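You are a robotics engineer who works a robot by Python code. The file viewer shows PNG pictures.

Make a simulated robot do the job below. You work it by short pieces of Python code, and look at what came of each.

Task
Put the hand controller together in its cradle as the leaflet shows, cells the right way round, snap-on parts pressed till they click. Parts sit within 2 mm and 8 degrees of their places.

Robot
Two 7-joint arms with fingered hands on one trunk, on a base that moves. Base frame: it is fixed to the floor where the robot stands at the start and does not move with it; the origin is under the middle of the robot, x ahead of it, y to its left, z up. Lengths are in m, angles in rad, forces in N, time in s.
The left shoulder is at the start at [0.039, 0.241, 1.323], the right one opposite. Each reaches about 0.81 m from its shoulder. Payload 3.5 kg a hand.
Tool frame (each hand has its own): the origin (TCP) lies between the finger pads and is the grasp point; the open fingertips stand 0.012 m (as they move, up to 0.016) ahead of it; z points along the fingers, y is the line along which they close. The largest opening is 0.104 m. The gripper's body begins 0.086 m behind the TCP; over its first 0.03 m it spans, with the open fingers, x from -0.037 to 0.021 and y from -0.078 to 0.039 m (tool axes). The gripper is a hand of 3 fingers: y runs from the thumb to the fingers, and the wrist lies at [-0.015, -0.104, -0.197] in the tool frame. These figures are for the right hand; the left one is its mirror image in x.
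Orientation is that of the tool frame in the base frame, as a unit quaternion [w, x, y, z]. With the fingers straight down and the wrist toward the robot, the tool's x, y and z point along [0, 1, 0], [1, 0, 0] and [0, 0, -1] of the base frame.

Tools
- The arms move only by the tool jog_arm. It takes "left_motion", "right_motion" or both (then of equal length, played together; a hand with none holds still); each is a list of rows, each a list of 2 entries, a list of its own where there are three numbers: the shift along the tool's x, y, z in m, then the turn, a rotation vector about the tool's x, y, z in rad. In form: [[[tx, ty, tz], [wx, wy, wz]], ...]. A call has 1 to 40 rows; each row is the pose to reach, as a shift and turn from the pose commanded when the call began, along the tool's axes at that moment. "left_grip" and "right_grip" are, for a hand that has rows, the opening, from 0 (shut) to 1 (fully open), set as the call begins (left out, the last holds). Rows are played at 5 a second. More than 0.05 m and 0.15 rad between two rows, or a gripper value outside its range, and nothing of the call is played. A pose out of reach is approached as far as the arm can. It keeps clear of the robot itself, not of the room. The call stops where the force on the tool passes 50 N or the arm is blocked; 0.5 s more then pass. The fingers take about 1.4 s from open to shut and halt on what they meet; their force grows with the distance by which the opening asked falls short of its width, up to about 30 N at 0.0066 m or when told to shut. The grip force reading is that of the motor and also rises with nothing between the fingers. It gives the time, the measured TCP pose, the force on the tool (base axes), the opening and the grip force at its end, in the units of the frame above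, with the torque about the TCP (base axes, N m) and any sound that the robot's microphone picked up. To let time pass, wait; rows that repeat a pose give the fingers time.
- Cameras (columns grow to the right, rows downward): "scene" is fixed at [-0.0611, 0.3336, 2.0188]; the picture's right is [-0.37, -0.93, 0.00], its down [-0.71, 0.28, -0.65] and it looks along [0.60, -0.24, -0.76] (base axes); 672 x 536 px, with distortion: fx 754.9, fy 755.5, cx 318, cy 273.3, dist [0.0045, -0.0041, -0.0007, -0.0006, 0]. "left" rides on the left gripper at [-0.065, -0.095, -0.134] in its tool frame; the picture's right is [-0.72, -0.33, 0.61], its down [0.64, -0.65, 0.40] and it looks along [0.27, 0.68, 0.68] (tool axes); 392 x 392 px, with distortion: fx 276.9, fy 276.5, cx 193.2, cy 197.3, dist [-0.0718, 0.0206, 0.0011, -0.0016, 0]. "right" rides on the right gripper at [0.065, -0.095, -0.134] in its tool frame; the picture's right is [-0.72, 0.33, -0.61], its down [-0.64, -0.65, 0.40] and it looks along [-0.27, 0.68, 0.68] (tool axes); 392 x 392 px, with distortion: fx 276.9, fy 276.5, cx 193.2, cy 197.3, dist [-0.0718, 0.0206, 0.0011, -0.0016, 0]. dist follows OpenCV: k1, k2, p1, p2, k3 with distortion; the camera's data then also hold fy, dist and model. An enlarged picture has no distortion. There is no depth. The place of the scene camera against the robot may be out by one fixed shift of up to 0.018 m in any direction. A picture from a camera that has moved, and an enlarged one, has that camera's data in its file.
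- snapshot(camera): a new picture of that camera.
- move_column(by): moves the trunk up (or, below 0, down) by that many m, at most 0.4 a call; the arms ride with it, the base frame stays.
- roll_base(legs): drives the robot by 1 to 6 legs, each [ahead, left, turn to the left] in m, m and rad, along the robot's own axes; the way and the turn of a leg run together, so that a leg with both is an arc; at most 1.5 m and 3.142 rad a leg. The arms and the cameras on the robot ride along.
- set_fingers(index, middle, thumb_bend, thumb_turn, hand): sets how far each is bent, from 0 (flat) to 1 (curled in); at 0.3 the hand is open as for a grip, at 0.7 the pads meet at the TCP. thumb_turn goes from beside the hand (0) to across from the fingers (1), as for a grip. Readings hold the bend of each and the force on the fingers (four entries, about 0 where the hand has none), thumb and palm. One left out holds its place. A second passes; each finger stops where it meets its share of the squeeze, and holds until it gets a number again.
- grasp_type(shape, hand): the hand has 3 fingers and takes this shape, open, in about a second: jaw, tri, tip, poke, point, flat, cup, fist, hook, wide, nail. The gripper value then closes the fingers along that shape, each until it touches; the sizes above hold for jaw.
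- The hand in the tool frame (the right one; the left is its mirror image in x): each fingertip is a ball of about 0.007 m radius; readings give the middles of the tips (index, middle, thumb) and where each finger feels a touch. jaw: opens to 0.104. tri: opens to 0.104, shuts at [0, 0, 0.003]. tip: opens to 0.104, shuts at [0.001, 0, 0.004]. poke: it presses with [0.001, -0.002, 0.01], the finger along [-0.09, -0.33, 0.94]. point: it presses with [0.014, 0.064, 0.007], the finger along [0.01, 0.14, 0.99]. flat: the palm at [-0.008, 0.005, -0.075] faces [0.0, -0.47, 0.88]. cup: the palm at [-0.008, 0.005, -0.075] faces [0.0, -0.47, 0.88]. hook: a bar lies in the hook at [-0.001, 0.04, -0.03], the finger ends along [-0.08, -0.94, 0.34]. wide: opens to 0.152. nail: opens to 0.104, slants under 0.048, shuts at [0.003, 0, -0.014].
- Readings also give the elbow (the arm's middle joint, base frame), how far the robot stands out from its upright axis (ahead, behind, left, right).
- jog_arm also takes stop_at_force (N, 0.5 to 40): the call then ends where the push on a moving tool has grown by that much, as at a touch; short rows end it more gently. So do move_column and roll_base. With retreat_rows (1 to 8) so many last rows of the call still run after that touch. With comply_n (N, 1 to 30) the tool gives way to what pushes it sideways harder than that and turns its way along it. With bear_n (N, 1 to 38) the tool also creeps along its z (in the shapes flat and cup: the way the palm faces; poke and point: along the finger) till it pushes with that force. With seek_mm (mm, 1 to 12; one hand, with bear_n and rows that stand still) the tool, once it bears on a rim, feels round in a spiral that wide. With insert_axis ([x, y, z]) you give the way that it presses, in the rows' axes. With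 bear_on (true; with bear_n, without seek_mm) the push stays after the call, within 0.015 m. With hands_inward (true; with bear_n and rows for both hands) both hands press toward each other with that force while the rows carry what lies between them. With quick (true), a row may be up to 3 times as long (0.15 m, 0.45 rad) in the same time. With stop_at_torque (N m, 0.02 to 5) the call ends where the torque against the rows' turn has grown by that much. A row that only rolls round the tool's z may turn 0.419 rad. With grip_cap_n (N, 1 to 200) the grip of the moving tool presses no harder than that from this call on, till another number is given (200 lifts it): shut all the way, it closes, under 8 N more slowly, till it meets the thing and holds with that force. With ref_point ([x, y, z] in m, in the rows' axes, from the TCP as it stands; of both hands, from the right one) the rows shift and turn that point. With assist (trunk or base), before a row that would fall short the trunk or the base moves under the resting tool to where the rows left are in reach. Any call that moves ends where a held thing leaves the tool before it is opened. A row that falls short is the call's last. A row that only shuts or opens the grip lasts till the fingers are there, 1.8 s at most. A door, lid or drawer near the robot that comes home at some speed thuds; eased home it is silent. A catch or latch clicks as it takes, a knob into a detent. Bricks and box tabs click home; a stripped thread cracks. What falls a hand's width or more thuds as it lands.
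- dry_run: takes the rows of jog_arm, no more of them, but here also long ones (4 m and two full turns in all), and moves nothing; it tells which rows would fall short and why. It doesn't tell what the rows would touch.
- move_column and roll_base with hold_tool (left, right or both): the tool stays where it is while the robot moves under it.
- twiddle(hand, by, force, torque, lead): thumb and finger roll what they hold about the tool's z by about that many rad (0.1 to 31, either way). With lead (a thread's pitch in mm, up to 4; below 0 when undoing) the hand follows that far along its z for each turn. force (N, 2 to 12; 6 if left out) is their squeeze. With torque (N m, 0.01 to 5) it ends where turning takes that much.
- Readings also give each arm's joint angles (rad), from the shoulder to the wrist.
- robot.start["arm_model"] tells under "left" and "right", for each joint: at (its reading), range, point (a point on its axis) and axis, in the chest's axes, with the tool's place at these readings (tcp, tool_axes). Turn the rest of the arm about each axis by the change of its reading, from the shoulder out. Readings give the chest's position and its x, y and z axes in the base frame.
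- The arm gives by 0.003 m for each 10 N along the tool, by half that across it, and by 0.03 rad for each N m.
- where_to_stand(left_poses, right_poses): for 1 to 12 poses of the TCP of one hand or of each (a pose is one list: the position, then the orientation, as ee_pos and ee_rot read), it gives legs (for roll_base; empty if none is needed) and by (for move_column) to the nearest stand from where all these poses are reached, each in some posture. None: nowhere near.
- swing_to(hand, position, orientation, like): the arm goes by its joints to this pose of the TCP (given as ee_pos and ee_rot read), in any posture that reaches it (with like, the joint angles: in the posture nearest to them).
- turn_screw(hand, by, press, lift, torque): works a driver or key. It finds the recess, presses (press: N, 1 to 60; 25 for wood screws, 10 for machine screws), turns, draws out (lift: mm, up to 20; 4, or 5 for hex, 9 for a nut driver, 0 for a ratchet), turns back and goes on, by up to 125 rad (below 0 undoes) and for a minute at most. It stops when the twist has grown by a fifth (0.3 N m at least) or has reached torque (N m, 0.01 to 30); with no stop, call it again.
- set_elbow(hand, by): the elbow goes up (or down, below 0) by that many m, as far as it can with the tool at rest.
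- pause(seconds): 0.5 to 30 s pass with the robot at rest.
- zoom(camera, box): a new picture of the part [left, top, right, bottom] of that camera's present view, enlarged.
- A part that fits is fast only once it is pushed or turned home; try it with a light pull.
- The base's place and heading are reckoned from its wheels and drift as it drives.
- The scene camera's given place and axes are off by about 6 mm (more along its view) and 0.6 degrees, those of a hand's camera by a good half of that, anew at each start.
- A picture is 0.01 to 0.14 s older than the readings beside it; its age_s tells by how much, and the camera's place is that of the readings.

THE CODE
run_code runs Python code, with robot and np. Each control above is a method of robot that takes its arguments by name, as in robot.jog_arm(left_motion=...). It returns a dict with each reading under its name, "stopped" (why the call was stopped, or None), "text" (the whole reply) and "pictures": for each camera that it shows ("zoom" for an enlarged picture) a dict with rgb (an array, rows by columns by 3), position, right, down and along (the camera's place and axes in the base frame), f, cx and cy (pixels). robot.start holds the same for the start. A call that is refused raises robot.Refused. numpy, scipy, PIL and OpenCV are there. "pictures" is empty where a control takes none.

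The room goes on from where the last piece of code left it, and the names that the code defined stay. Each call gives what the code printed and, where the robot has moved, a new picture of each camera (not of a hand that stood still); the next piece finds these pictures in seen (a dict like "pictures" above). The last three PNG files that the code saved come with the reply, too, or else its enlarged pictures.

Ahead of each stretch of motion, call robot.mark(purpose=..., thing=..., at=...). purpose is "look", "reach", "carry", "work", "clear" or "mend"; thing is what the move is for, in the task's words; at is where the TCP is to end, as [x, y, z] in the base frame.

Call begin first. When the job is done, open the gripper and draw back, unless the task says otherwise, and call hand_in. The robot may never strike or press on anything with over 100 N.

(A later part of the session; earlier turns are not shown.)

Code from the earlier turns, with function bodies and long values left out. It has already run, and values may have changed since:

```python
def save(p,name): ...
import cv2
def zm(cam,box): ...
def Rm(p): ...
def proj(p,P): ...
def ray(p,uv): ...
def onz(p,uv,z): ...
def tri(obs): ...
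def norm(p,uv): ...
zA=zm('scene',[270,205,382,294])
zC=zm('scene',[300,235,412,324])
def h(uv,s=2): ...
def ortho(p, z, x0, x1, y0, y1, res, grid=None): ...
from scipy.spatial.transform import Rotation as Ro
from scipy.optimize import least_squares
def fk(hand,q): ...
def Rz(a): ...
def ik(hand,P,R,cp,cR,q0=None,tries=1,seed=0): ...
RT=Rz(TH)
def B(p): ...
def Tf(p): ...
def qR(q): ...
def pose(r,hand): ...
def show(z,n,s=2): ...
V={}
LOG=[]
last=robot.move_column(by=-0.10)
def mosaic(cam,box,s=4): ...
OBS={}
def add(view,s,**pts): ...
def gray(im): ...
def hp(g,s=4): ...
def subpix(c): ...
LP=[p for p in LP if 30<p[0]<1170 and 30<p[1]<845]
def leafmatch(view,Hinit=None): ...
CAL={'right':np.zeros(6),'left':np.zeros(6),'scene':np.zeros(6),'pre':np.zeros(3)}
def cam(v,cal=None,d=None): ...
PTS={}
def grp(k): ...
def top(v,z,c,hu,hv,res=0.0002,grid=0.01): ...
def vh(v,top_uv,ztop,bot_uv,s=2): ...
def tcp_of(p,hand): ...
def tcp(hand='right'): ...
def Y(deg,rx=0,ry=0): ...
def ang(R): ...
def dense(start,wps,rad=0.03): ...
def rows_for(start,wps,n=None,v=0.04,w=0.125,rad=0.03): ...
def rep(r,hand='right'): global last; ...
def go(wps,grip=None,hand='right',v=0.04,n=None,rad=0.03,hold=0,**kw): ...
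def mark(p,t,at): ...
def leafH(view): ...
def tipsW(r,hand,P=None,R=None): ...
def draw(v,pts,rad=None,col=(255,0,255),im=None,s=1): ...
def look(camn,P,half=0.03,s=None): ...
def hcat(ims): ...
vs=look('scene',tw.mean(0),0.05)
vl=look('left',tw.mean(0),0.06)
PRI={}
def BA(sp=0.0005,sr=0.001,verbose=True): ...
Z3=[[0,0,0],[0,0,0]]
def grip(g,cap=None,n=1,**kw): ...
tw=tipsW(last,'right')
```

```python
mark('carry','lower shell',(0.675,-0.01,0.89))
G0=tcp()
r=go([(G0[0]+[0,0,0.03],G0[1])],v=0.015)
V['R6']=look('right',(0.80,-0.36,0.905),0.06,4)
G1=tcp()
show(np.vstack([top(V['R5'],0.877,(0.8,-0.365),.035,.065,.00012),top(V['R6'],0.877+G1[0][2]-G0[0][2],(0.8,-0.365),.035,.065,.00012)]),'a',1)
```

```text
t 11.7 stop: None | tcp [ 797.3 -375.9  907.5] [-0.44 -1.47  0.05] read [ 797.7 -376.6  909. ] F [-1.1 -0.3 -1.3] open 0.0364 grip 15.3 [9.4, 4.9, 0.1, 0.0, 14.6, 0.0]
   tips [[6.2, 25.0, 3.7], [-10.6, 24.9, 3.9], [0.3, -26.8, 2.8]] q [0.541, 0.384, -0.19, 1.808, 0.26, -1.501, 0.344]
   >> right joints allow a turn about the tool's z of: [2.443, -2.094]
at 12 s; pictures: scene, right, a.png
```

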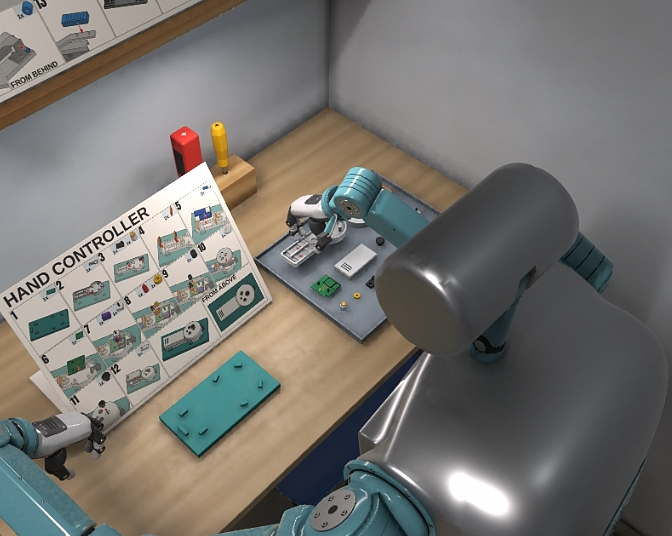

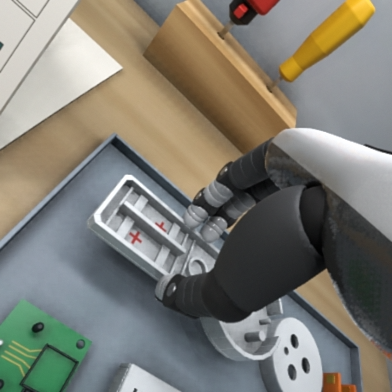

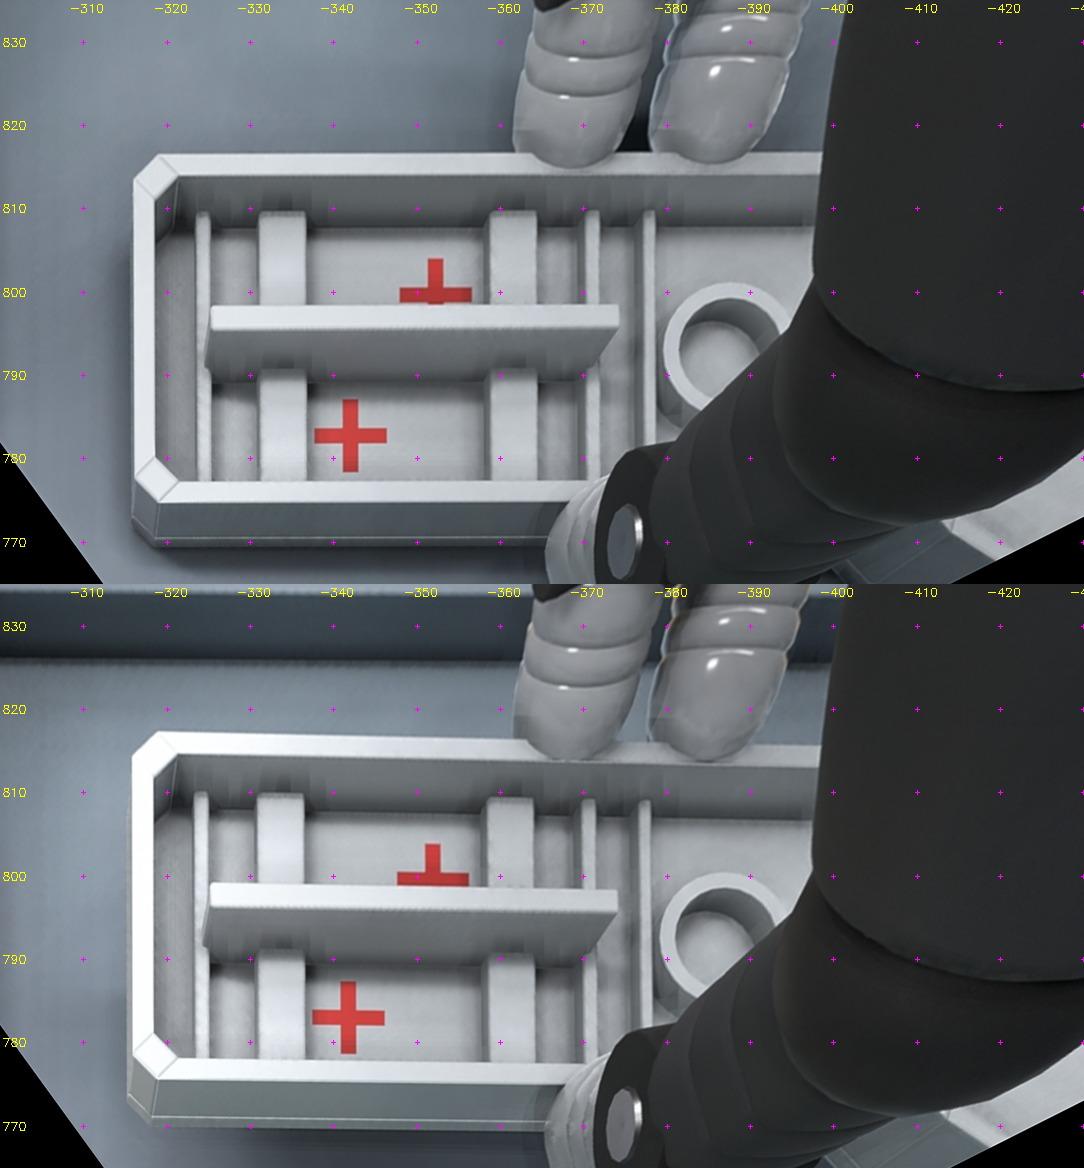

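```python
r=go([((0.71,-0.31,0.935),Y(0,-1.5)),((0.6773,-0.0097,0.93),Y(.26,-1.5)),((0.6773,-0.0097,0.894),Y(.26,-1.5))],rad=.06)
V['R7']=mosaic('right',[0,0,330,392],3)
V['L7']=look('left',(0.675,-0.03,0.885),0.06,6)
V['S7']=look('scene',(0.675,-0.03,0.885),0.09,5)
show(V['R7'],'a',1);show(V['L7'],'b',1.5);show(V['S7'],'c',1.5)
```

```text
t 14.9 stop: stopped in row 13 (right hand): the held thing left the tool; the commanded pose is now the measured one | tcp [676.2 -10.5 908.7] [ 0.38 -1.52 -0.34] read [676.9 -10.5 909.4] F [-0.3 -1.   0.4] open 0.0128 grip 0.1 [0.0, 0.1, 0.0, 0.0, 0.0, 0.1]
   tips [[6.2, 14.0, 3.7], [-11.0, 16.2, 3.7], [0.5, -14.0, 3.4]] q [0.951, -0.14, -1.199, 1.524, 0.087, -1.766, 1.274]
   >> right joints allow a turn about the tool's z of: [0.524, -2.443]
   >> stopped in row 13 (right hand): the held thing left the tool; the commanded pose is now the measured one
at 15 s; pictures: scene, right, a.png, b.png, c.png
```

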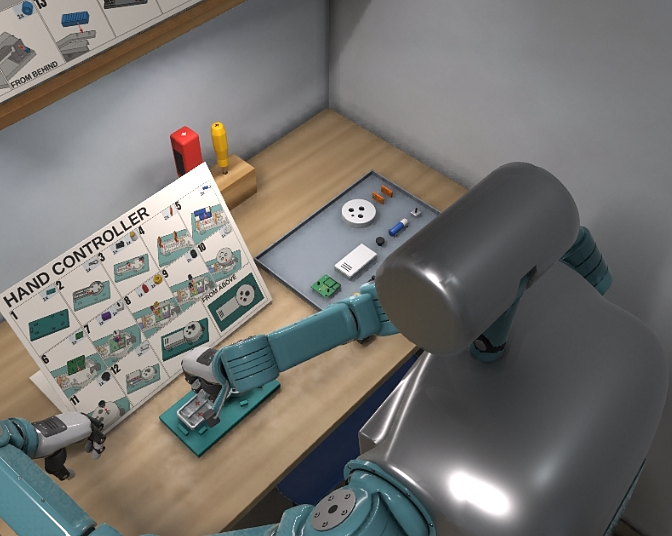

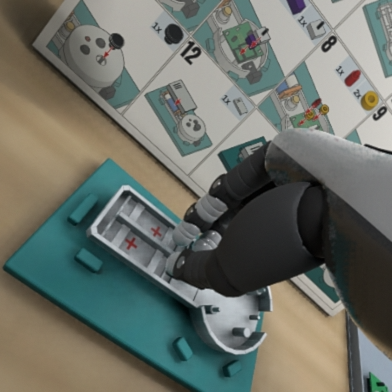

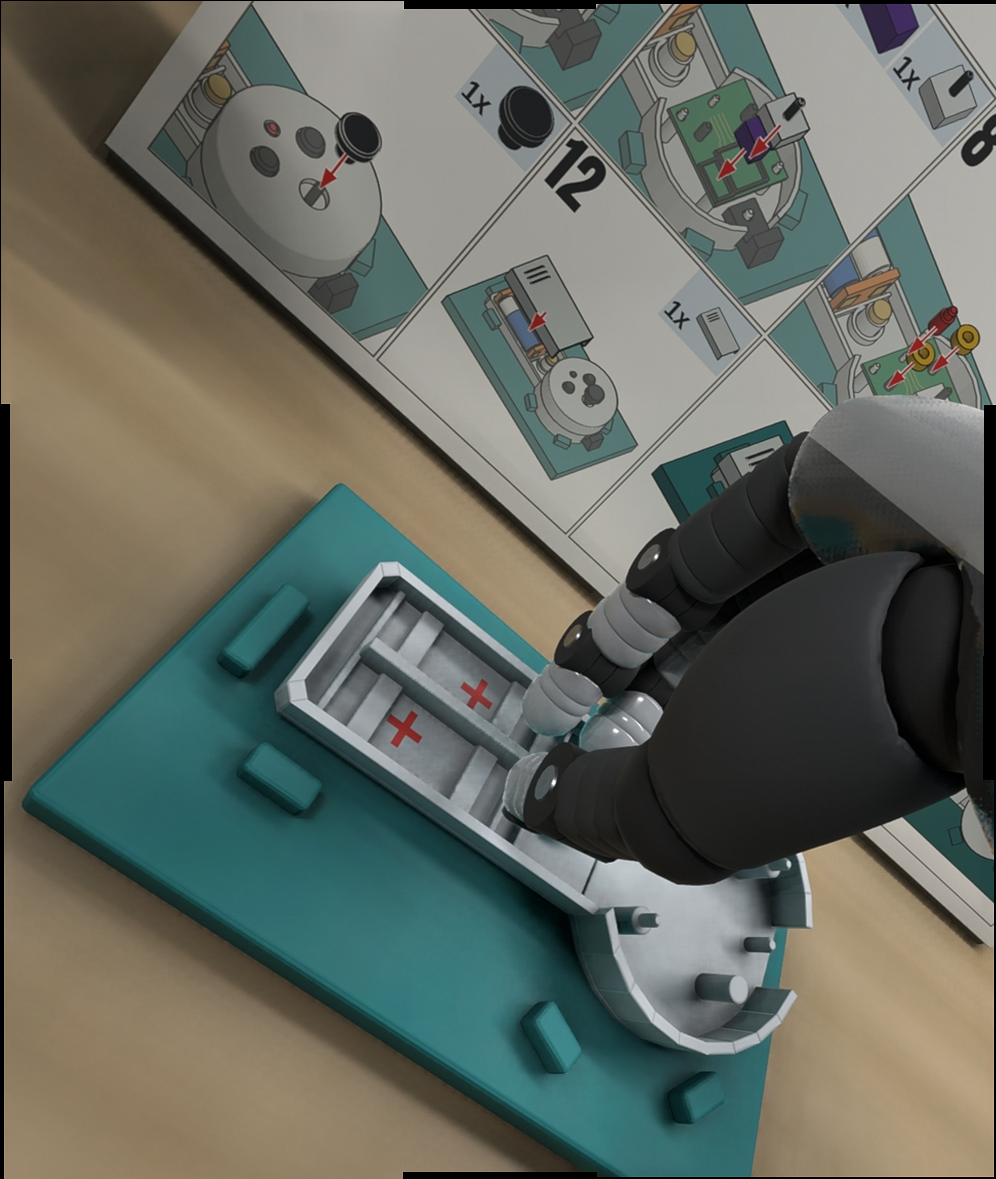

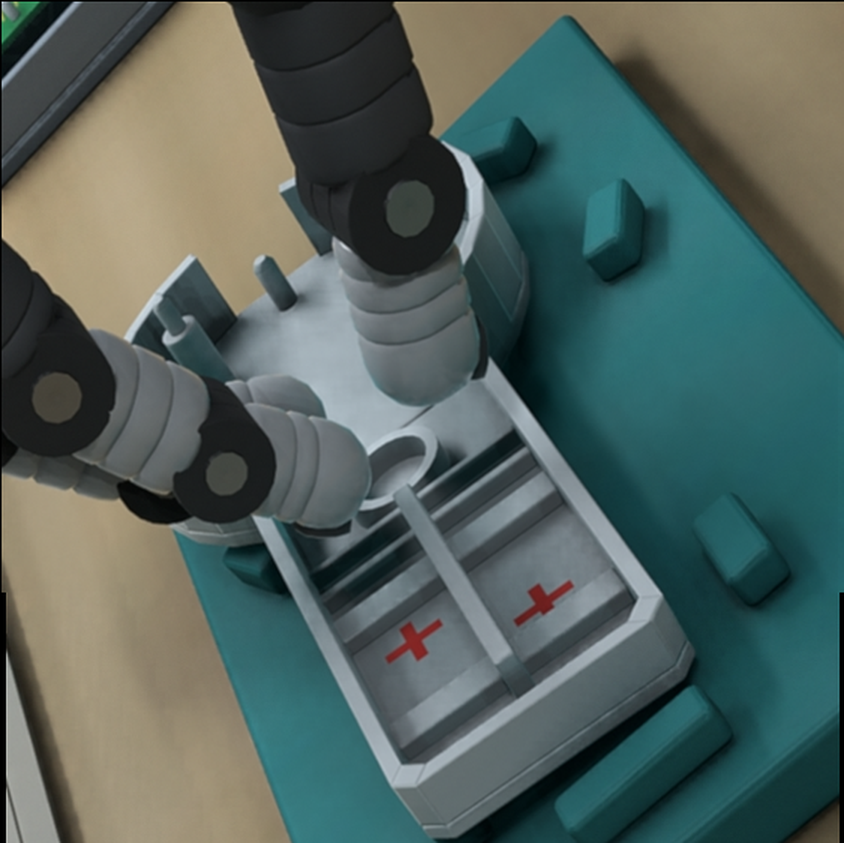

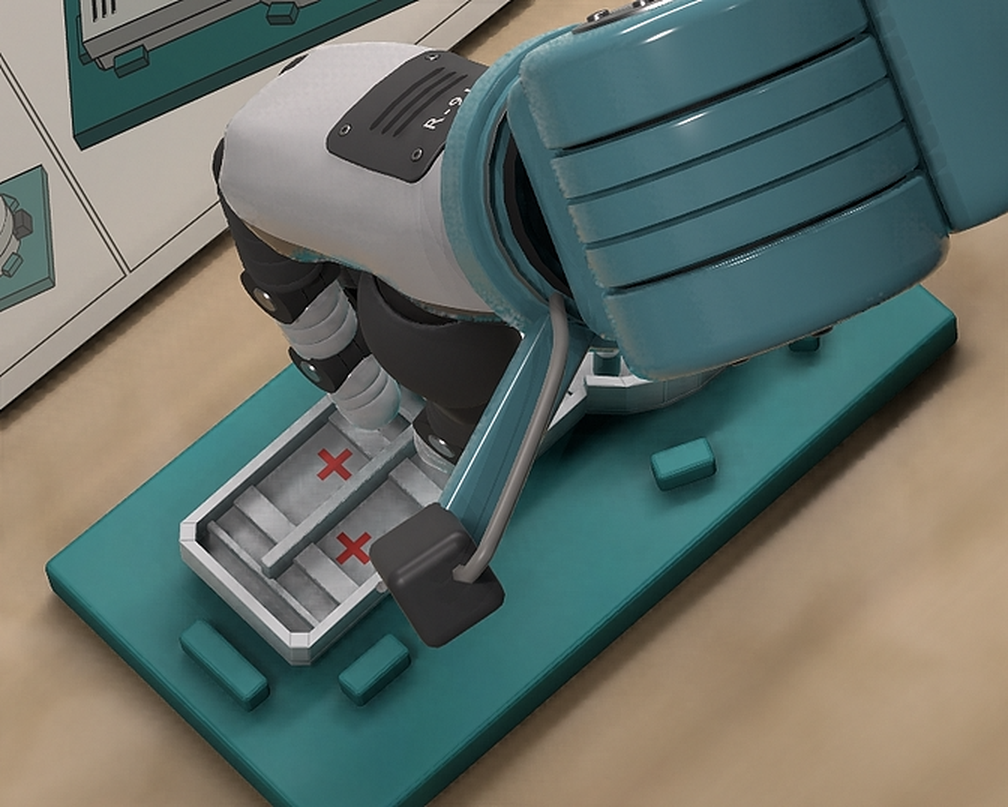

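```python
V['L7']['grp']='L3';V['L7']['sig']=1.
print(leafmatch('R7',leafH('R7')))
add('R7',1,lT=(265,624),lTN=(282,774),lNN=(553,1034),plus7=(405,729),plusF7=(476,694),tn7=(290,692),tf7=(388,570),pin7=(770,944),i7=(553,707))
add('S7',1.5,lT=(225,657),lTN=(374,661),lNN=(682,456),plus7=(354,548),plusF7=(335,464),tn7=(299,640),tf7=(190,533))
add('L7',1.5,lT=(640,757),lTN=(733,541),lNN=(604,222),plus7=(542,601),plusF7=(414,641),tn7=(646,608),tf7=(405,776),pin7=(261,262),i7=(324,482),t7=(418,357))
tw=tipsW(last,'right');PRI['i7']=(tw[0],.0008);PRI['t7']=(tw[2],.0008)
BA()
for n in ['lT','lTN','lTF','lNN','lNF','lHF','plus7','plusF7','tn7','tf7','pin7','i7','t7','ring1','plus']: print(n,PTS[n])
print(tw)
show(hcat([draw(V['L7'],tw,.007,s=1.5),draw(V['R7'],tw,.007,s=2)[1100:1800,850:1500]]),'a',1)
```

```text
20
right [ 0.7 -0.7 -0.5  2.4 -7.6  3.2] [0.6 0.6 0.6 1.4 1.5 1.2]
left [ 0.8 -1.4 -3.6 -4.3  1.4 -3.3] [0.6 0.7 0.7 1.5 1.2 1.3]
scene [-1.8 10.6 -1.1 -1.5 -6.8  8.4] [2.  2.2 1.6 1.5 1.4 1.3]
pre [-1.8 -0.6 -2. ] [1.  2.  2.5]
C 6 rms 0.44 [0. 0. 0. 0. 0. 0.]
R1 10 rms 0.30 [ 0.2  0.1  0.4  0.1 -0.6  0.4]
R2 24 rms 0.34 [ 0.1  0.7  0.2  0.9 -0.7 -0.8]
R0 6 rms 0.38 [-0.2 -0.2 -0.1 -0.1  0.4 -0.2]
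L0 4 rms 0.23 [ 0.1  0.2  0.1 -0.1 -0.4  0.3]
L3 7 rms 1.48 [-0.3 -0.  -0.2  0.3 -0.   0.5]
R3 6 rms 0.35 [-0.9 -0.4 -0.4 -0.5  0.9 -0.3]
S3 6 rms 1.11 [0. 0. 0. 0. 0. 0.]
A 4 rms 0.45 [0. 0. 0. 0. 0. 0.]
L3b 3 rms 1.01 [-0.3 -0.  -0.2  0.3 -0.   0.5]
B 2 rms 0.21 [0. 0. 0. 0. 0. 0.]
D 6 rms 0.55 [0. 0. 0. 0. 0. 0.]
L1 6 rms 0.42 [ 0.1 -0.8 -0.3 -0.8 -0.  -1.7]
L2 60 rms 0.26 [-0.3  0.8  0.4  0.6  0.2  1. ]
R7 29 rms 0.40 [ 0.6 -0.2  0.   0.2  0.3  1.1]
S7 7 rms 0.98 [0. 0. 0. 0. 0. 0.]
L7 10 rms 2.08 [-0.3 -0.  -0.2  0.3 -0.   0.5]
SL 69 rms 0.12 [0. 0. 0. 0. 0. 0.]
lT [0.6743 0.0552 0.879 ]
lTN [0.6495 0.0327 0.8786]
lTF [0.7001 0.0324 0.8786]
lNN [ 0.6378 -0.0502  0.8782]
lNF [ 0.7108 -0.0506  0.8788]
lHF [ 0.7024 -0.0961  0.8782]
plus7 [0.6739 0.0167 0.8806]
plusF7 [0.692  0.0068 0.8835]
tn7 [0.6613 0.0426 0.8863]
tf7 [0.6978 0.043  0.8917]
pin7 [ 0.6846 -0.0985  0.8904]
i7 [ 0.6875 -0.0045  0.9048]
t7 [ 0.667  -0.01    0.9049]
ring1 [ 0.6558 -0.3636  0.871 ]
plus [ 0.7912 -0.3442  0.8689]
[[ 0.6902 -0.0042  0.9053]
 [ 0.6925 -0.0214  0.9054]
 [ 0.6623 -0.0101  0.9049]]
at 15 s; pictures: a.png
```

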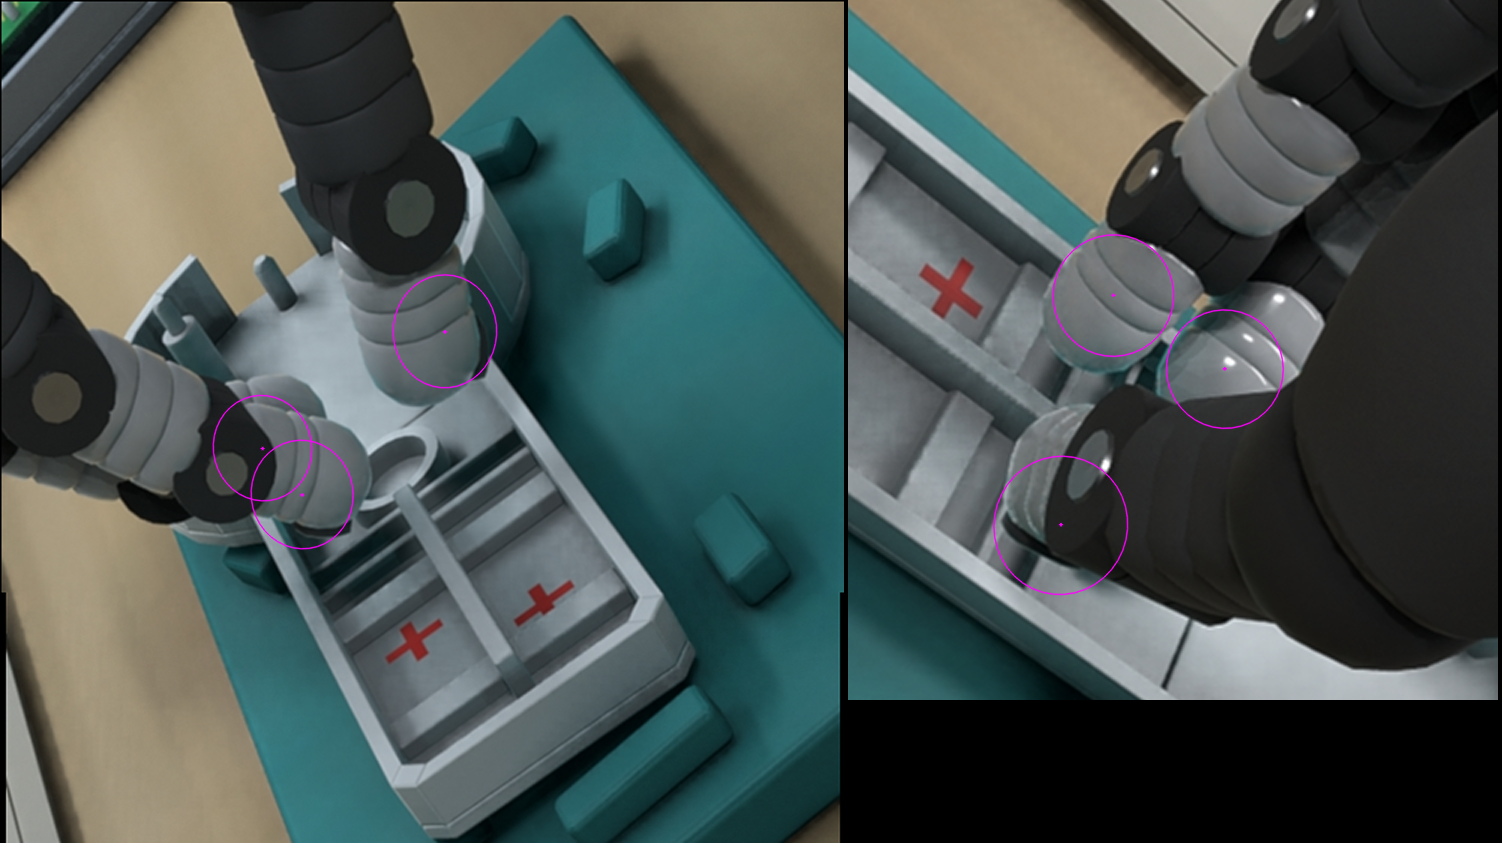

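```python
for k in ['L3','L3b','L7']: print(k,V[k]['position'],V[k]['along'],V[k]['right'])
for n in ['i7','t7']: PRI[n]=(PRI[n][0],np.array([.01,.0008,.0008]))
del V['L7']['grp']
BA()
for n in ['lT','lTN','lTF','lNN','lNF','lHF','plus7','plusF7','tn7','tf7','pin7','i7','t7','ring1','plus']: print(n,PTS[n],{k:(proj(cam(V[k]),PTS[n])-uv).round(1).tolist() for k,uv in OBS[n].items()})
print([ (r['t'],r['left_ee_pos'],r['left_joint angles'],r['chest position']) for r in LOG])
```

```text
L3 [0.4602 0.5395 1.068 ] [ 0.5727 -0.4619 -0.6772] [-0.7844 -0.0685 -0.6165]
L3b [0.4602 0.5395 1.068 ] [ 0.5727 -0.4619 -0.6772] [-0.7844 -0.0685 -0.6165]
L7 [0.4582 0.5381 1.0675] [ 0.5734 -0.4594 -0.6783] [-0.785  -0.0711 -0.6154]
right [ 0.9 -0.5 -0.4  2.5 -8.1  3.3] [0.6 0.6 0.6 1.4 1.5 1.2]
left [ 1.5 -1.6 -3.9 -4.9 -0.1 -3.4] [0.6 0.7 0.7 1.5 1.2 1.3]
scene [-1.6  9.5 -0.4 -2.2 -6.9  8.3] [2.  2.2 1.6 1.5 1.4 1.3]
pre [-1.7 -0.6 -2.2] [1.  2.  2.5]
C 6 rms 0.42 [0. 0. 0. 0. 0. 0.]
R1 10 rms 0.30 [ 0.2  0.1  0.3  0.1 -0.6  0.4]
R2 24 rms 0.35 [ 0.1  0.7  0.2  1.  -0.7 -0.9]
R0 6 rms 0.38 [-0.1 -0.2 -0.1 -0.1  0.4 -0.2]
L0 4 rms 0.23 [ 0.1  0.2  0.2 -0.1 -0.4  0.2]
L3 7 rms 0.83 [-0.9 -0.2 -0.1  0.5  0.4  1.1]
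R3 6 rms 0.36 [-0.9 -0.3 -0.4 -0.5  1.  -0.3]
S3 6 rms 1.10 [0. 0. 0. 0. 0. 0.]
A 4 rms 0.44 [0. 0. 0. 0. 0. 0.]
L3b 3 rms 1.07 [-0.9 -0.2 -0.1  0.5  0.4  1.1]
B 2 rms 0.22 [0. 0. 0. 0. 0. 0.]
D 6 rms 0.72 [0. 0. 0. 0. 0. 0.]
L1 6 rms 0.54 [ 0.2 -0.8 -0.4 -0.7 -0.  -2. ]
L2 60 rms 0.21 [-0.2  0.9  0.4  0.4  0.1  0.7]
R7 29 rms 0.34 [ 0.6 -0.3  0.1  0.   0.2  1.2]
S7 7 rms 1.06 [0. 0. 0. 0. 0. 0.]
L7 10 rms 1.66 [ 0.4  0.4  0.1 -0.2 -0.5  0.1]
SL 69 rms 0.13 [0. 0. 0. 0. 0. 0.]
lT [0.6743 0.0549 0.8792] {'D': [0.6, -0.3], 'L1': [-0.3, -0.2], 'L2': [-0.5, 0.9], 'L3': [1.3, -0.3], 'R7': [1.0, 0.3], 'S7': [-0.6, 1.5], 'L7': [-3.2, 1.2]}
lTN [0.6497 0.0324 0.8784] {'D': [-0.7, -0.1], 'L1': [-0.1, -1.2], 'L2': [-0.0, 0.1], 'L3': [0.8, -0.8], 'R7': [0.5, 0.3], 'S7': [-0.2, 1.3], 'L7': [-1.0, 0.6]}
lTF [0.7    0.0322 0.8788] {'D': [-0.1, 0.1], 'L1': [0.3, -0.6], 'L2': [-0.3, -0.0], 'L3': [0.4, -0.2]}
lNN [ 0.6378 -0.0505  0.8783] {'D': [0.5, 0.2], 'L1': [0.0, 0.4], 'L2': [-0.8, -0.7], 'L3': [-1.9, 0.7], 'R7': [0.6, 0.5], 'S7': [0.1, 1.3], 'L7': [1.8, -0.5]}
lNF [ 0.7107 -0.0509  0.8789] {'D': [0.0, 1.0], 'L1': [-0.0, 0.2], 'L2': [0.3, -0.4], 'L3': [-0.9, -0.0]}
lHF [ 0.7021 -0.0961  0.8783] {'D': [0.1, 2.0], 'L1': [0.5, 0.9], 'L2': [-0.2, -1.0], 'L3': [-0.8, 0.2]}
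plus7 [0.6743 0.0162 0.8802] {'R7': [-0.7, -0.4], 'S7': [0.8, -2.0], 'L7': [0.2, 0.1]}
plusF7 [0.6924 0.0063 0.8832] {'R7': [-0.8, 0.3], 'S7': [-0.2, -0.9], 'L7': [-0.7, -0.3]}
tn7 [0.6616 0.0422 0.8858] {'R7': [0.9, -1.1], 'S7': [1.0, 1.7], 'L7': [4.1, -0.1]}
tf7 [0.6982 0.0426 0.8914] {'R7': [-0.1, -0.1], 'S7': [-0.3, -0.8], 'L7': [4.1, -0.3]}
pin7 [ 0.685  -0.0992  0.8901] {'R7': [-0.1, 0.1], 'L7': [-0.6, -0.1]}
i7 [ 0.6878 -0.0049  0.9046] {'R7': [-0.5, 0.2], 'L7': [-2.1, -0.4]}
t7 [ 0.6676 -0.0102  0.905 ] {'L7': [0.0, 0.0]}
ring1 [ 0.6558 -0.3636  0.8711] {'C': [0.5, -0.3], 'R1': [0.3, 0.2], 'R2': [-0.6, -0.6], 'R0': [0.5, 0.5], 'L0': [-0.2, 0.3]}
plus [ 0.7912 -0.3443  0.8689] {'A': [-0.0, -0.1], 'R1': [-0.2, 0.1], 'R2': [-0.2, 0.3], 'R3': [0.1, -0.2], 'S3': [0.0, -0.2]}
[(3.9, [0.5907, 0.2945, 0.9915], [0.503, -0.152, -0.279, 2.236, -0.234, -2.012, 0.136], [0.2939, -0.023, 1.2224]), (7.4, [0.5628, 0.4886, 0.9341], [0.941, 0.571, -0.284, 1.143, 1.299, -1.827, -1.384], [0.2949, -0.0223, 1.2239]), (8.9, [0.563, 0.4881, 0.9344], [0.939, 0.569, -0.283, 1.148, 1.299, -1.826, -1.381], [0.295, -0.0224, 1.2239]), (10.2, [0.563, 0.4881, 0.9344], [0.939, 0.569, -0.283, 1.148, 1.299, -1.826, -1.381], [0.295, -0.0224, 1.2239]), (11.7, [0.563, 0.4881, 0.9344], [0.939, 0.569, -0.283, 1.148, 1.299, -1.826, -1.381], [0.295, -0.0224, 1.2239]), (14.9, [0.5626, 0.4882, 0.9345], [0.937, 0.569, -0.284, 1.143, 1.297, -1.824, -1.384], [0.294, -0.023, 1.2257])]
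at 15 s; pictures: none, as the robot has not moved
```

```python
def meas(r=None,hand='right'):
    r=r or last
    P1,R1=tcp(hand);P2,R2=pose(r,hand);P2=Tf(P2);R2=RT.T@R2
    Pc,Rc,_=fk(hand,r[hand+'_joint angles']);cR=np.array(r['chest axes']).T
    P3=Tf(cR@Pc+np.array(r['chest position']));R3=RT.T@cR@Rc
    return (P1+P2+P3)/3,Ro.from_matrix([R1,R2,R3]).mean().as_matrix(),np.array([P1,P2,P3])
CMD=list(meas()[:2]);print(meas()[2])
def rep(r,hand='right',resync=False):
    global last,CMD,M
    last=r;LOG.append(r);P,R,al=meas(r,hand);M=(P,R)
    if resync or (r['stopped'] and 'commanded pose is now' in r['stopped']): CMD=[P,R]
    print('t',r['t'],'| meas',(P*1000).round(1),ang(R),'cmd',(CMD[0]*1000).round(1),ang(CMD[1]),'F',Tf(r[hand+'_wrist_force']).round(1),'open',r[hand+'_opening'],'grip',r[hand+'_grasp_force'],r[hand+'_finger forces'])
    print('   tips',(np.array(r[hand+'_fingertips'])*1000).round(1).tolist(),'q',r[hand+'_joint angles'])
    std=('t:','left_','right_','trunk tr','robot x','stands out','chest ','left joints','right joints')
    for l in r['text'].split('\n'):
        if not l.startswith(std): print('   >>',l)
    for k in r:
        if k not in robot.start and not k.startswith('left'): print('   ++',k,r[k])
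    return r
def go(wps,grip=None,v=0.04,n=None,rad=0.03,hold=0,resync=False,**kw):
    global CMD
    rows=rows_for(CMD,wps,n=n,v=v,rad=rad);rows+=[rows[-1]]*hold
    a={'right_motion':rows}
    if grip is not None: a['right_grip']=float(grip)
    r=robot.jog_arm(**a,**kw);CMD=[np.array(wps[-1][0],float),wps[-1][1]]
    return rep(r,resync=resync or bool(r['stopped']))
def grip(g,cap=None,n=1,**kw):
    if cap: kw['grip_cap_n']=cap
    return rep(robot.jog_arm(right_motion=[Z3]*n,right_grip=float(g),**kw))
def tipsW(r=None): return np.array((r or last)['right_fingertips'])@M[1].T+M[0]
mark('mend','lower shell',(0.683,-0.016,0.885))
r=go([((0.683,-0.016,0.909),Y(2.2,-5))],grip=0.58,n=5)
r=go([((0.683,-0.016,0.882),Y(2.2,-5))],v=0.004,stop_at_force=2)
print(tipsW())
show(hcat([draw(look('left',(0.68,-0.016,0.885),0.05),tipsW(),.007),look('right',(0.68,0,0.885),0.05,4)['rgb']]),'a',1.2)
```

```text
[[ 0.6762 -0.0105  0.9087]
 [ 0.6769 -0.0105  0.9094]
 [ 0.6758 -0.0106  0.9108]]
t 16.6 | meas [682.2 -17.1 909.1] [ 2.21 -4.98 -0.27] cmd [683. -16. 909.] [ 2.2 -5.   0. ] F [ 1.   0.3 -0.3] open 0.0615 grip 0.1 [0.1, 0.0, 0.0, 0.0, 0.1, 0.0]
   tips [[6.0, 37.4, 4.2], [-10.6, 36.7, 4.4], [0.0, -38.0, 2.6]] q [1.052, -0.066, -1.342, 1.569, 0.182, -1.717, 1.393]
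   ++ right joints allow a turn about the tool's z of [0.873, -2.618]
t 18.8 | meas [683.9 -17.2 887.2] [ 2.1  -4.89 -0.29] cmd [683.9 -17.2 887.2] [ 2.1  -4.89 -0.29] F [ 1.  -0.5  0.2] open 0.0616 grip 0.0 [0.0, 0.0, 0.1, 0.1, 0.2, 0.0]
   tips [[6.0, 37.4, 4.2], [-10.6, 36.7, 4.4], [0.0, -38.0, 2.6]] q [1.169, -0.044, -1.517, 1.532, 0.321, -1.634, 1.557]
   >> stopped in row 9 (right hand): the force on the tool changed by as much as was asked; the commanded pose now lies on the row's line, as far along as the tool got
   ++ right joints allow a turn about the tool's z of [0.873, -2.443]
   ++ stopped in row 9 (right hand) the force on the tool changed by as much as was asked; the commanded pose now lies on the row's line, as far along as the tool got
[[ 0.7213 -0.0099  0.8862]
 [ 0.7212 -0.0265  0.886 ]
 [ 0.6463 -0.0186  0.8814]]
at 19 s; pictures: scene, right, a.png
```

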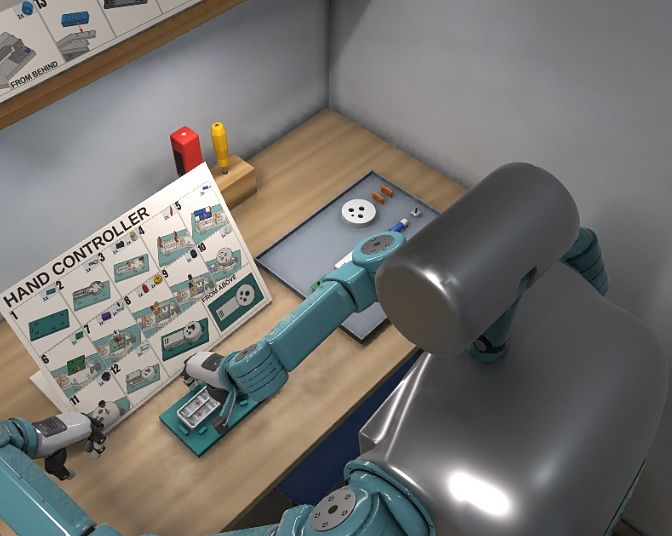

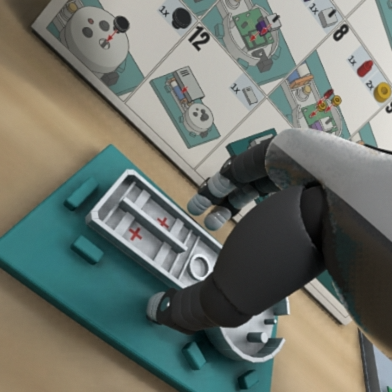

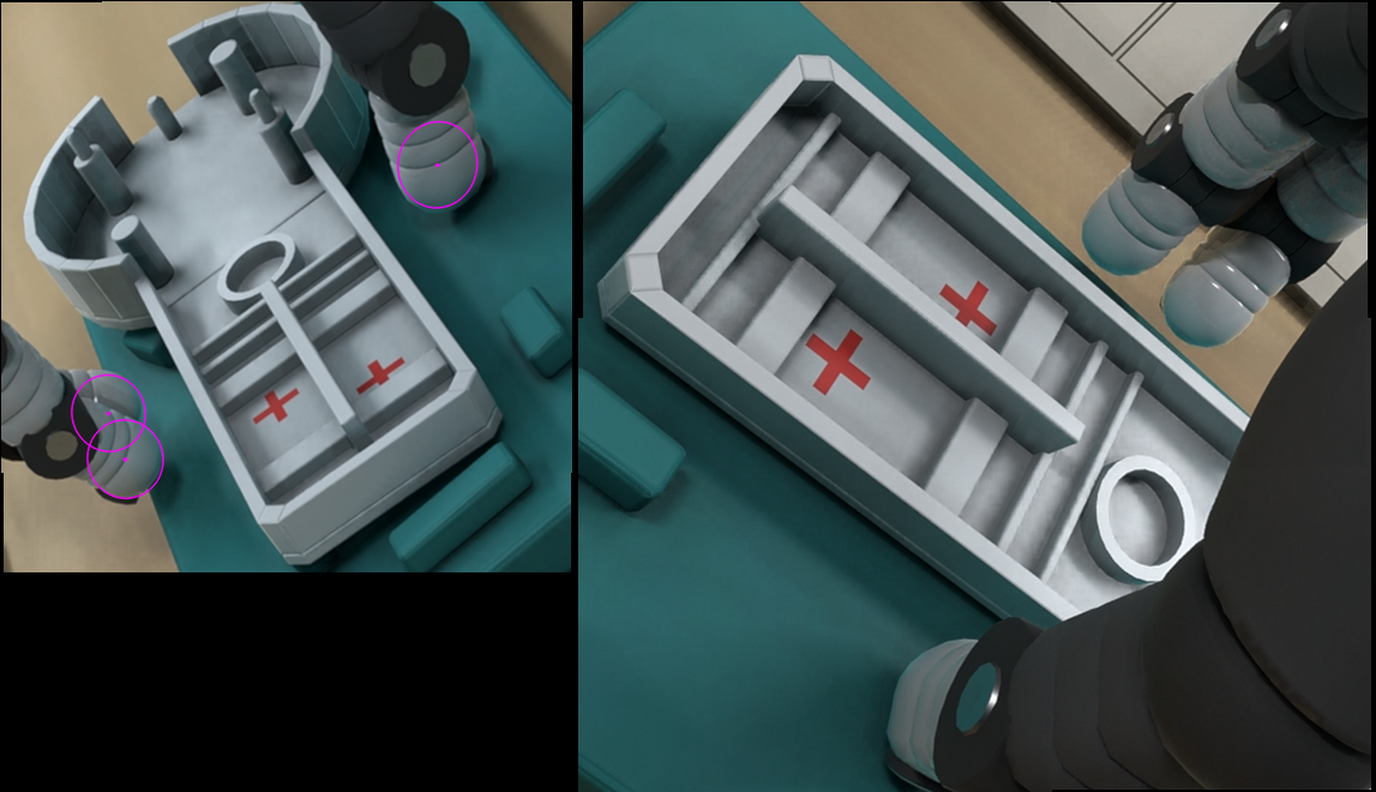

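```python
r=grip(0,8,n=2)
print(tipsW())
V['L8']=look('left',(0.68,-0.025,0.885),0.06);V['R8']=mosaic('right',[40,140,320,392],4)
show(hcat([draw(V['L8'],tipsW(),.007),V['R8']['rgb']]),'a',1)
```

```text
t 20.5 | meas [683.8 -16.9 887.1] [ 2.13 -4.93 -0.37] cmd [683.9 -17.2 887.2] [ 2.1  -4.89 -0.29] F [-0.6 -0.4 -0.2] open 0.0367 grip 8.3 [4.9, 3.1, 0.0, 0.1, 8.0, 0.0]
   tips [[6.5, 23.0, 3.9], [-11.2, 22.4, 3.6], [0.5, -28.3, 2.3]] q [1.168, -0.045, -1.517, 1.532, 0.319, -1.634, 1.557]
   ++ right_mean force [-0.11, -0.1, 0.04]
   ++ right_touch [[0.0057, 0.0179, 0.004], [-0.0106, 0.0183, 0.0041], [0.0005, -0.0237, 0.0033]]
   ++ right joints allow a turn about the tool's z of [0.873, -2.443]
[[ 0.7068 -0.0096  0.8851]
 [ 0.7068 -0.0273  0.8855]
 [ 0.6558 -0.0175  0.8823]]
at 21 s; pictures: scene, right, a.png
```

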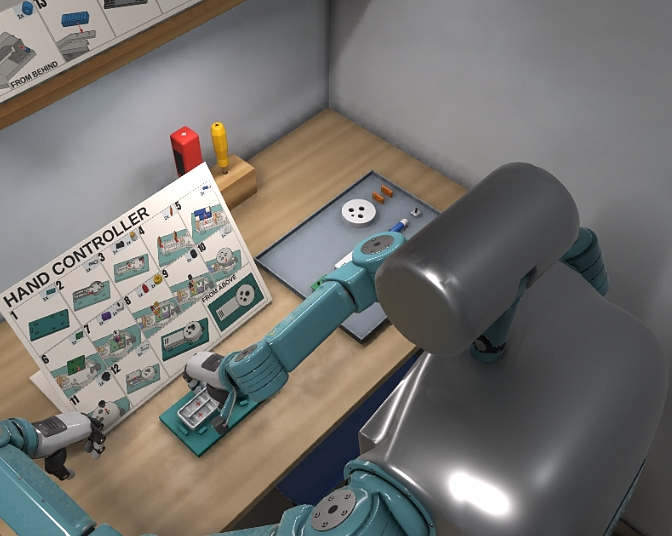

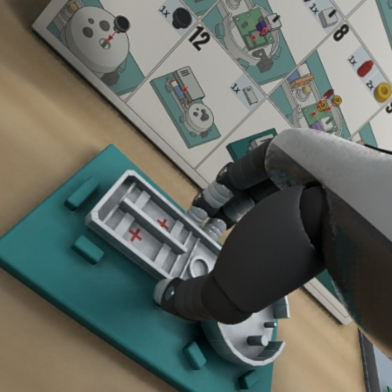

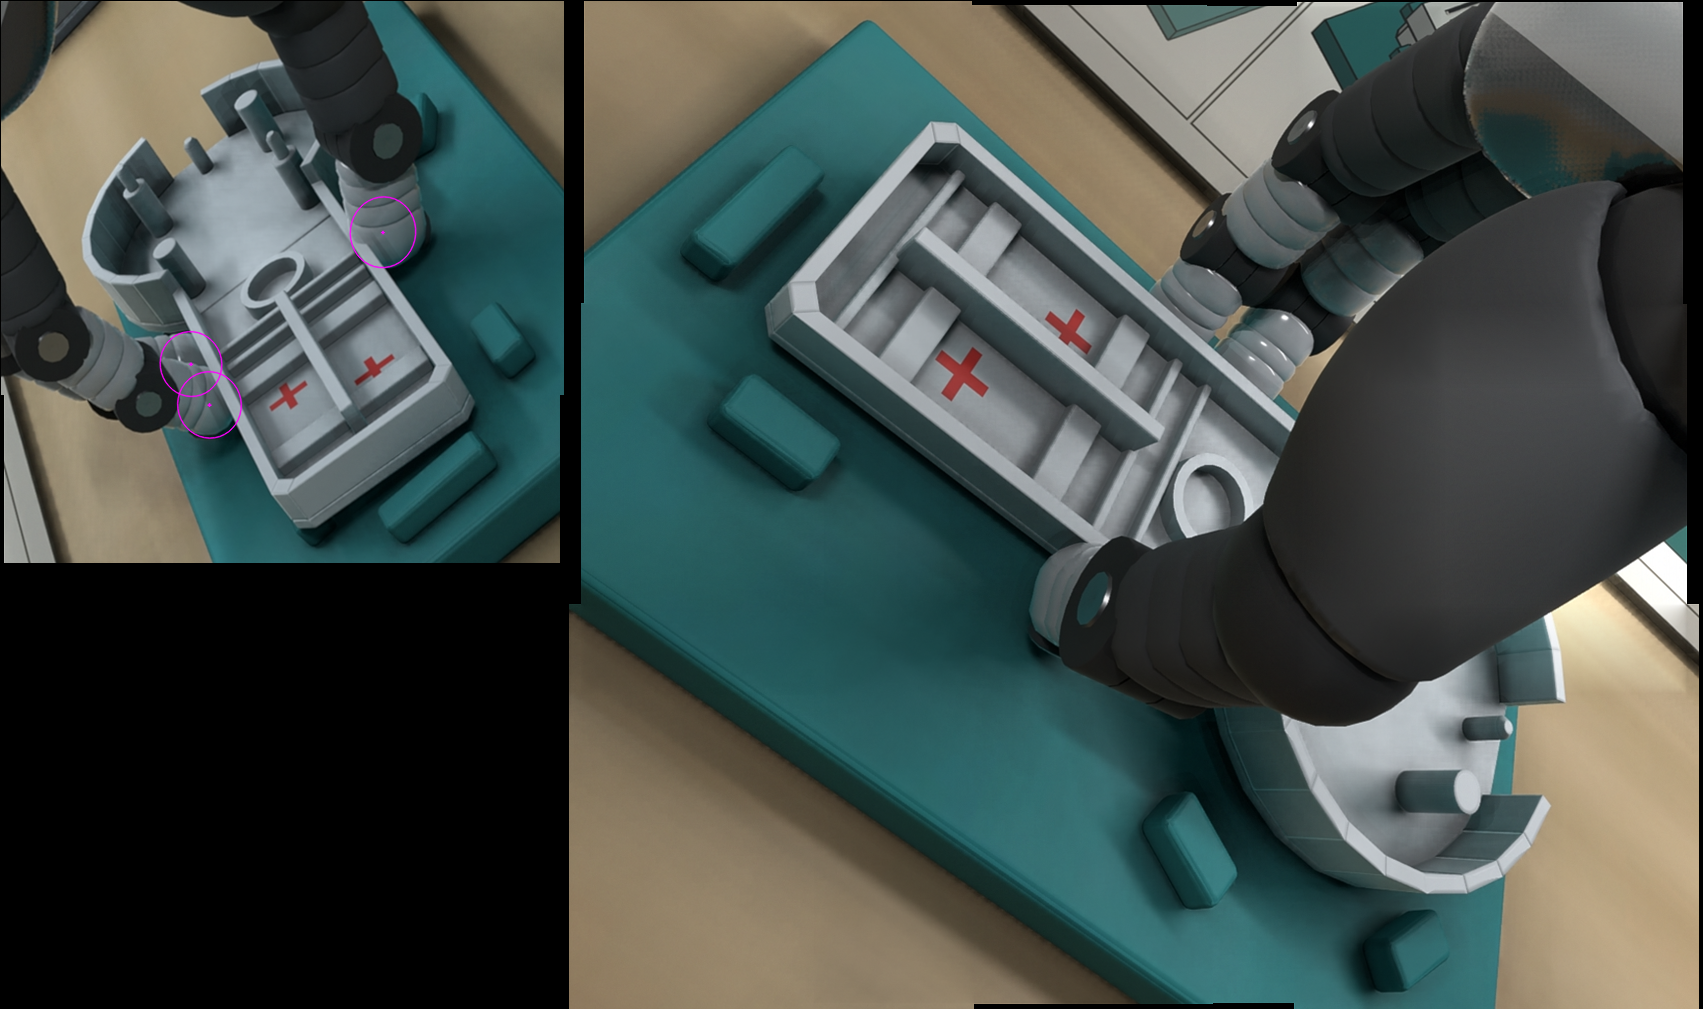

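```python
def resect(name,pts,s=1,off=0,sp=.001,sr=.0015):
    # correct a view's pose reading by known still points {name or xyz: pixel}
    v=V[name];X=np.array([PTS[k] if isinstance(k,str) else k for k in pts]);uv=np.array([h((p[0]-off,p[1]),s) for p in pts.values()])
    f=lambda d:np.r_[d[:3]/sp,d[3:]/sr,(proj(cam(v,d=d),X)-uv).ravel()/1.0]
    so=least_squares(f,np.zeros(6),x_scale=1e-3);v['d']=so.x;print(name,'d',(so.x*1000).round(1),'res',so.fun[6:].round(1))
def T3(*obs):
    X,e=tri([(cam(V[k]),uv) for k,uv in obs]);return X,np.abs(e).max()
resect('R8',{'lT':(755,202),'lTN':(778,423),'lNN':(1192,842)},off=569)
resect('L8',{'lT':(437,480),'lTN':(498,333)})
Q={}
for n,a,b in [('tn',(803,299),(440,368)),('tf',(945,132),(283,486)),('pn',(962,374),(374,369)),('pf',(1068,331),(288,396)),('pin',(1507,728),(190,142)),('HN',(1467,792),(247,98))]:
    Q[n],e=T3(('R8',(a[0]-569,a[1])),('L8',b));print(n,Q[n]*1000,e)
def frame(tn,tf,pin):
    m=(tn+tf)/2;ey=tf-tn;ey/=np.linalg.norm(ey);ex=pin-m;ez=np.cross(ex,ey);ez/=np.linalg.norm(ez)
    ex=pin-ez*0.0015-m;ex/=np.linalg.norm(ex);ez=np.cross(ex,ey);ez/=np.linalg.norm(ez);ey=np.cross(ez,ex)
    R=np.array([ex,ey,ez]).T;return m-R@[-0.1165,0,0.0108],R
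Fs=frame(Q['tn'],Q['tf'],Q['pin']);print(Fs)
RC=Rz(np.radians(-90-0.5));OC=np.array([0.6739,-0.0678,0.8738])
def handfor(Fnow,Ftar):
    D=Ftar[1]@Fnow[1].T;return Ftar[0]+D@(CMD[0]-Fnow[0]),D@CMD[1]
Ht=handfor(Fs,(OC+[0,0,.0065],RC@Ro.from_rotvec([np.radians(1.5),0,0]).as_matrix()));print(Ht[0],ang(Ht[1]))
```

```text
R8 d [ 0.4 -0.5  0.9  0.3 -0.5 -0.8] res [ 0.7 -0.7 -0.3  0.5 -0.3  0.2]
L8 d [ 1.  -0.3  0.2  0.2 -0.8  0.1] res [-1.7 -1.   1.5  1. ]
tn [661.2399  40.8538 887.4232] 1.8
tf [698.0631  41.87   891.9644] 0.2
pn [673.5003  15.595  880.3443] 1.0
pf [691.6782   5.3011 882.9401] 0.3
pin [ 683.4087 -101.939   888.8074] 0.9
HN [665.2279 -90.6552 891.3887] 0.5
(array([ 0.6842, -0.0749,  0.877 ]), array([[ 0.0275,  0.9922, -0.1218],
       [-0.9995,  0.0253, -0.0198],
       [-0.0166,  0.1223,  0.9924]]))
[ 0.6766 -0.01    0.8894] [ 0.13  0.64 -1.19]
at 21 s; pictures: none, as the robot has not moved
```

```python
mark('mend','lower shell',Ht[0])
r=go([(CMD[0]+[-.001,0,.004],Y(1.6,-3,-.8)),(Ht[0]+[0,0,.0008],Ht[1])],v=0.005,rad=.003)
V['L9']=look('left',(0.675,-0.025,0.885),0.06);V['R9']=mosaic('right',[40,140,320,392],4)
def circ(c,r,a0=0,a1=360,n=None):
    t=np.radians(np.linspace(a0,a1,n or max(12,int(r*np.radians(abs(a1-a0))/.0007))));return np.array(c)+r*np.stack([np.cos(t),np.sin(t),0*t],1)
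def poly(*p,close=False):
    p=[np.array(x,float) for x in p]+([np.array(p[0],float)] if close else [])
    return [np.linspace(a,b,max(2,int(np.linalg.norm(b-a)/.001)+1)) for a,b in zip(p,p[1:])]
def wire(v,model,F=None,s=1,col=(255,0,255),im=None):
    c=cam(v)
    if im is None: im=cv2.resize(v['rgb'],None,fx=s,fy=s,interpolation=cv2.INTER_CUBIC)
    for l in model:
        X=l if F is None else l@F[1].T+F[0];e=(proj(c,X)+.5)*s-.5
        cv2.polylines(im,[(e*16).round().astype(np.int32)],False,col,1,cv2.LINE_AA,4)
    return im
mm=.001
def outl(z,zh): return poly(*(np.array([(-29,21,z),(-115.5,21,z),(-118.5,18,z),(-118.5,-18,z),(-115.5,-21,z),(-29,-21,z)])*mm))+[circ((0,0,zh*mm),.036,15,144),circ((0,0,zh*mm),.036,-144,-15)]
Fh=(OC+[0,0,.0073],RC)
show(hcat([wire(V['L9'],outl(10.8,15.5),Fh),wire(V['R9'],outl(10.8,15.5),Fh)]),'a',1)
```

```text
t 21.7 | meas [676.3 -10.8 889.9] [ 0.42  0.39 -0.89] cmd [676.6 -10.  890.2] [ 0.13  0.64 -1.19] F [ 1.6  0.4 -1. ] open 0.0359 grip 8.7 [4.9, 3.7, 0.0, 0.0, 7.9, 0.0]
   tips [[6.5, 23.0, 3.9], [-11.2, 22.4, 3.6], [0.5, -28.3, 2.3]] q [1.21, -0.086, -1.508, 1.468, 0.45, -1.644, 1.564]
   ++ right_touch [[0.006, 0.0182, 0.0034], [-0.0115, 0.0175, 0.0053], [0.0001, -0.0248, 0.003]]
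   ++ right joints allow a turn about the tool's z of [0.698, -2.443]
at 22 s; pictures: scene, right, a.png
```

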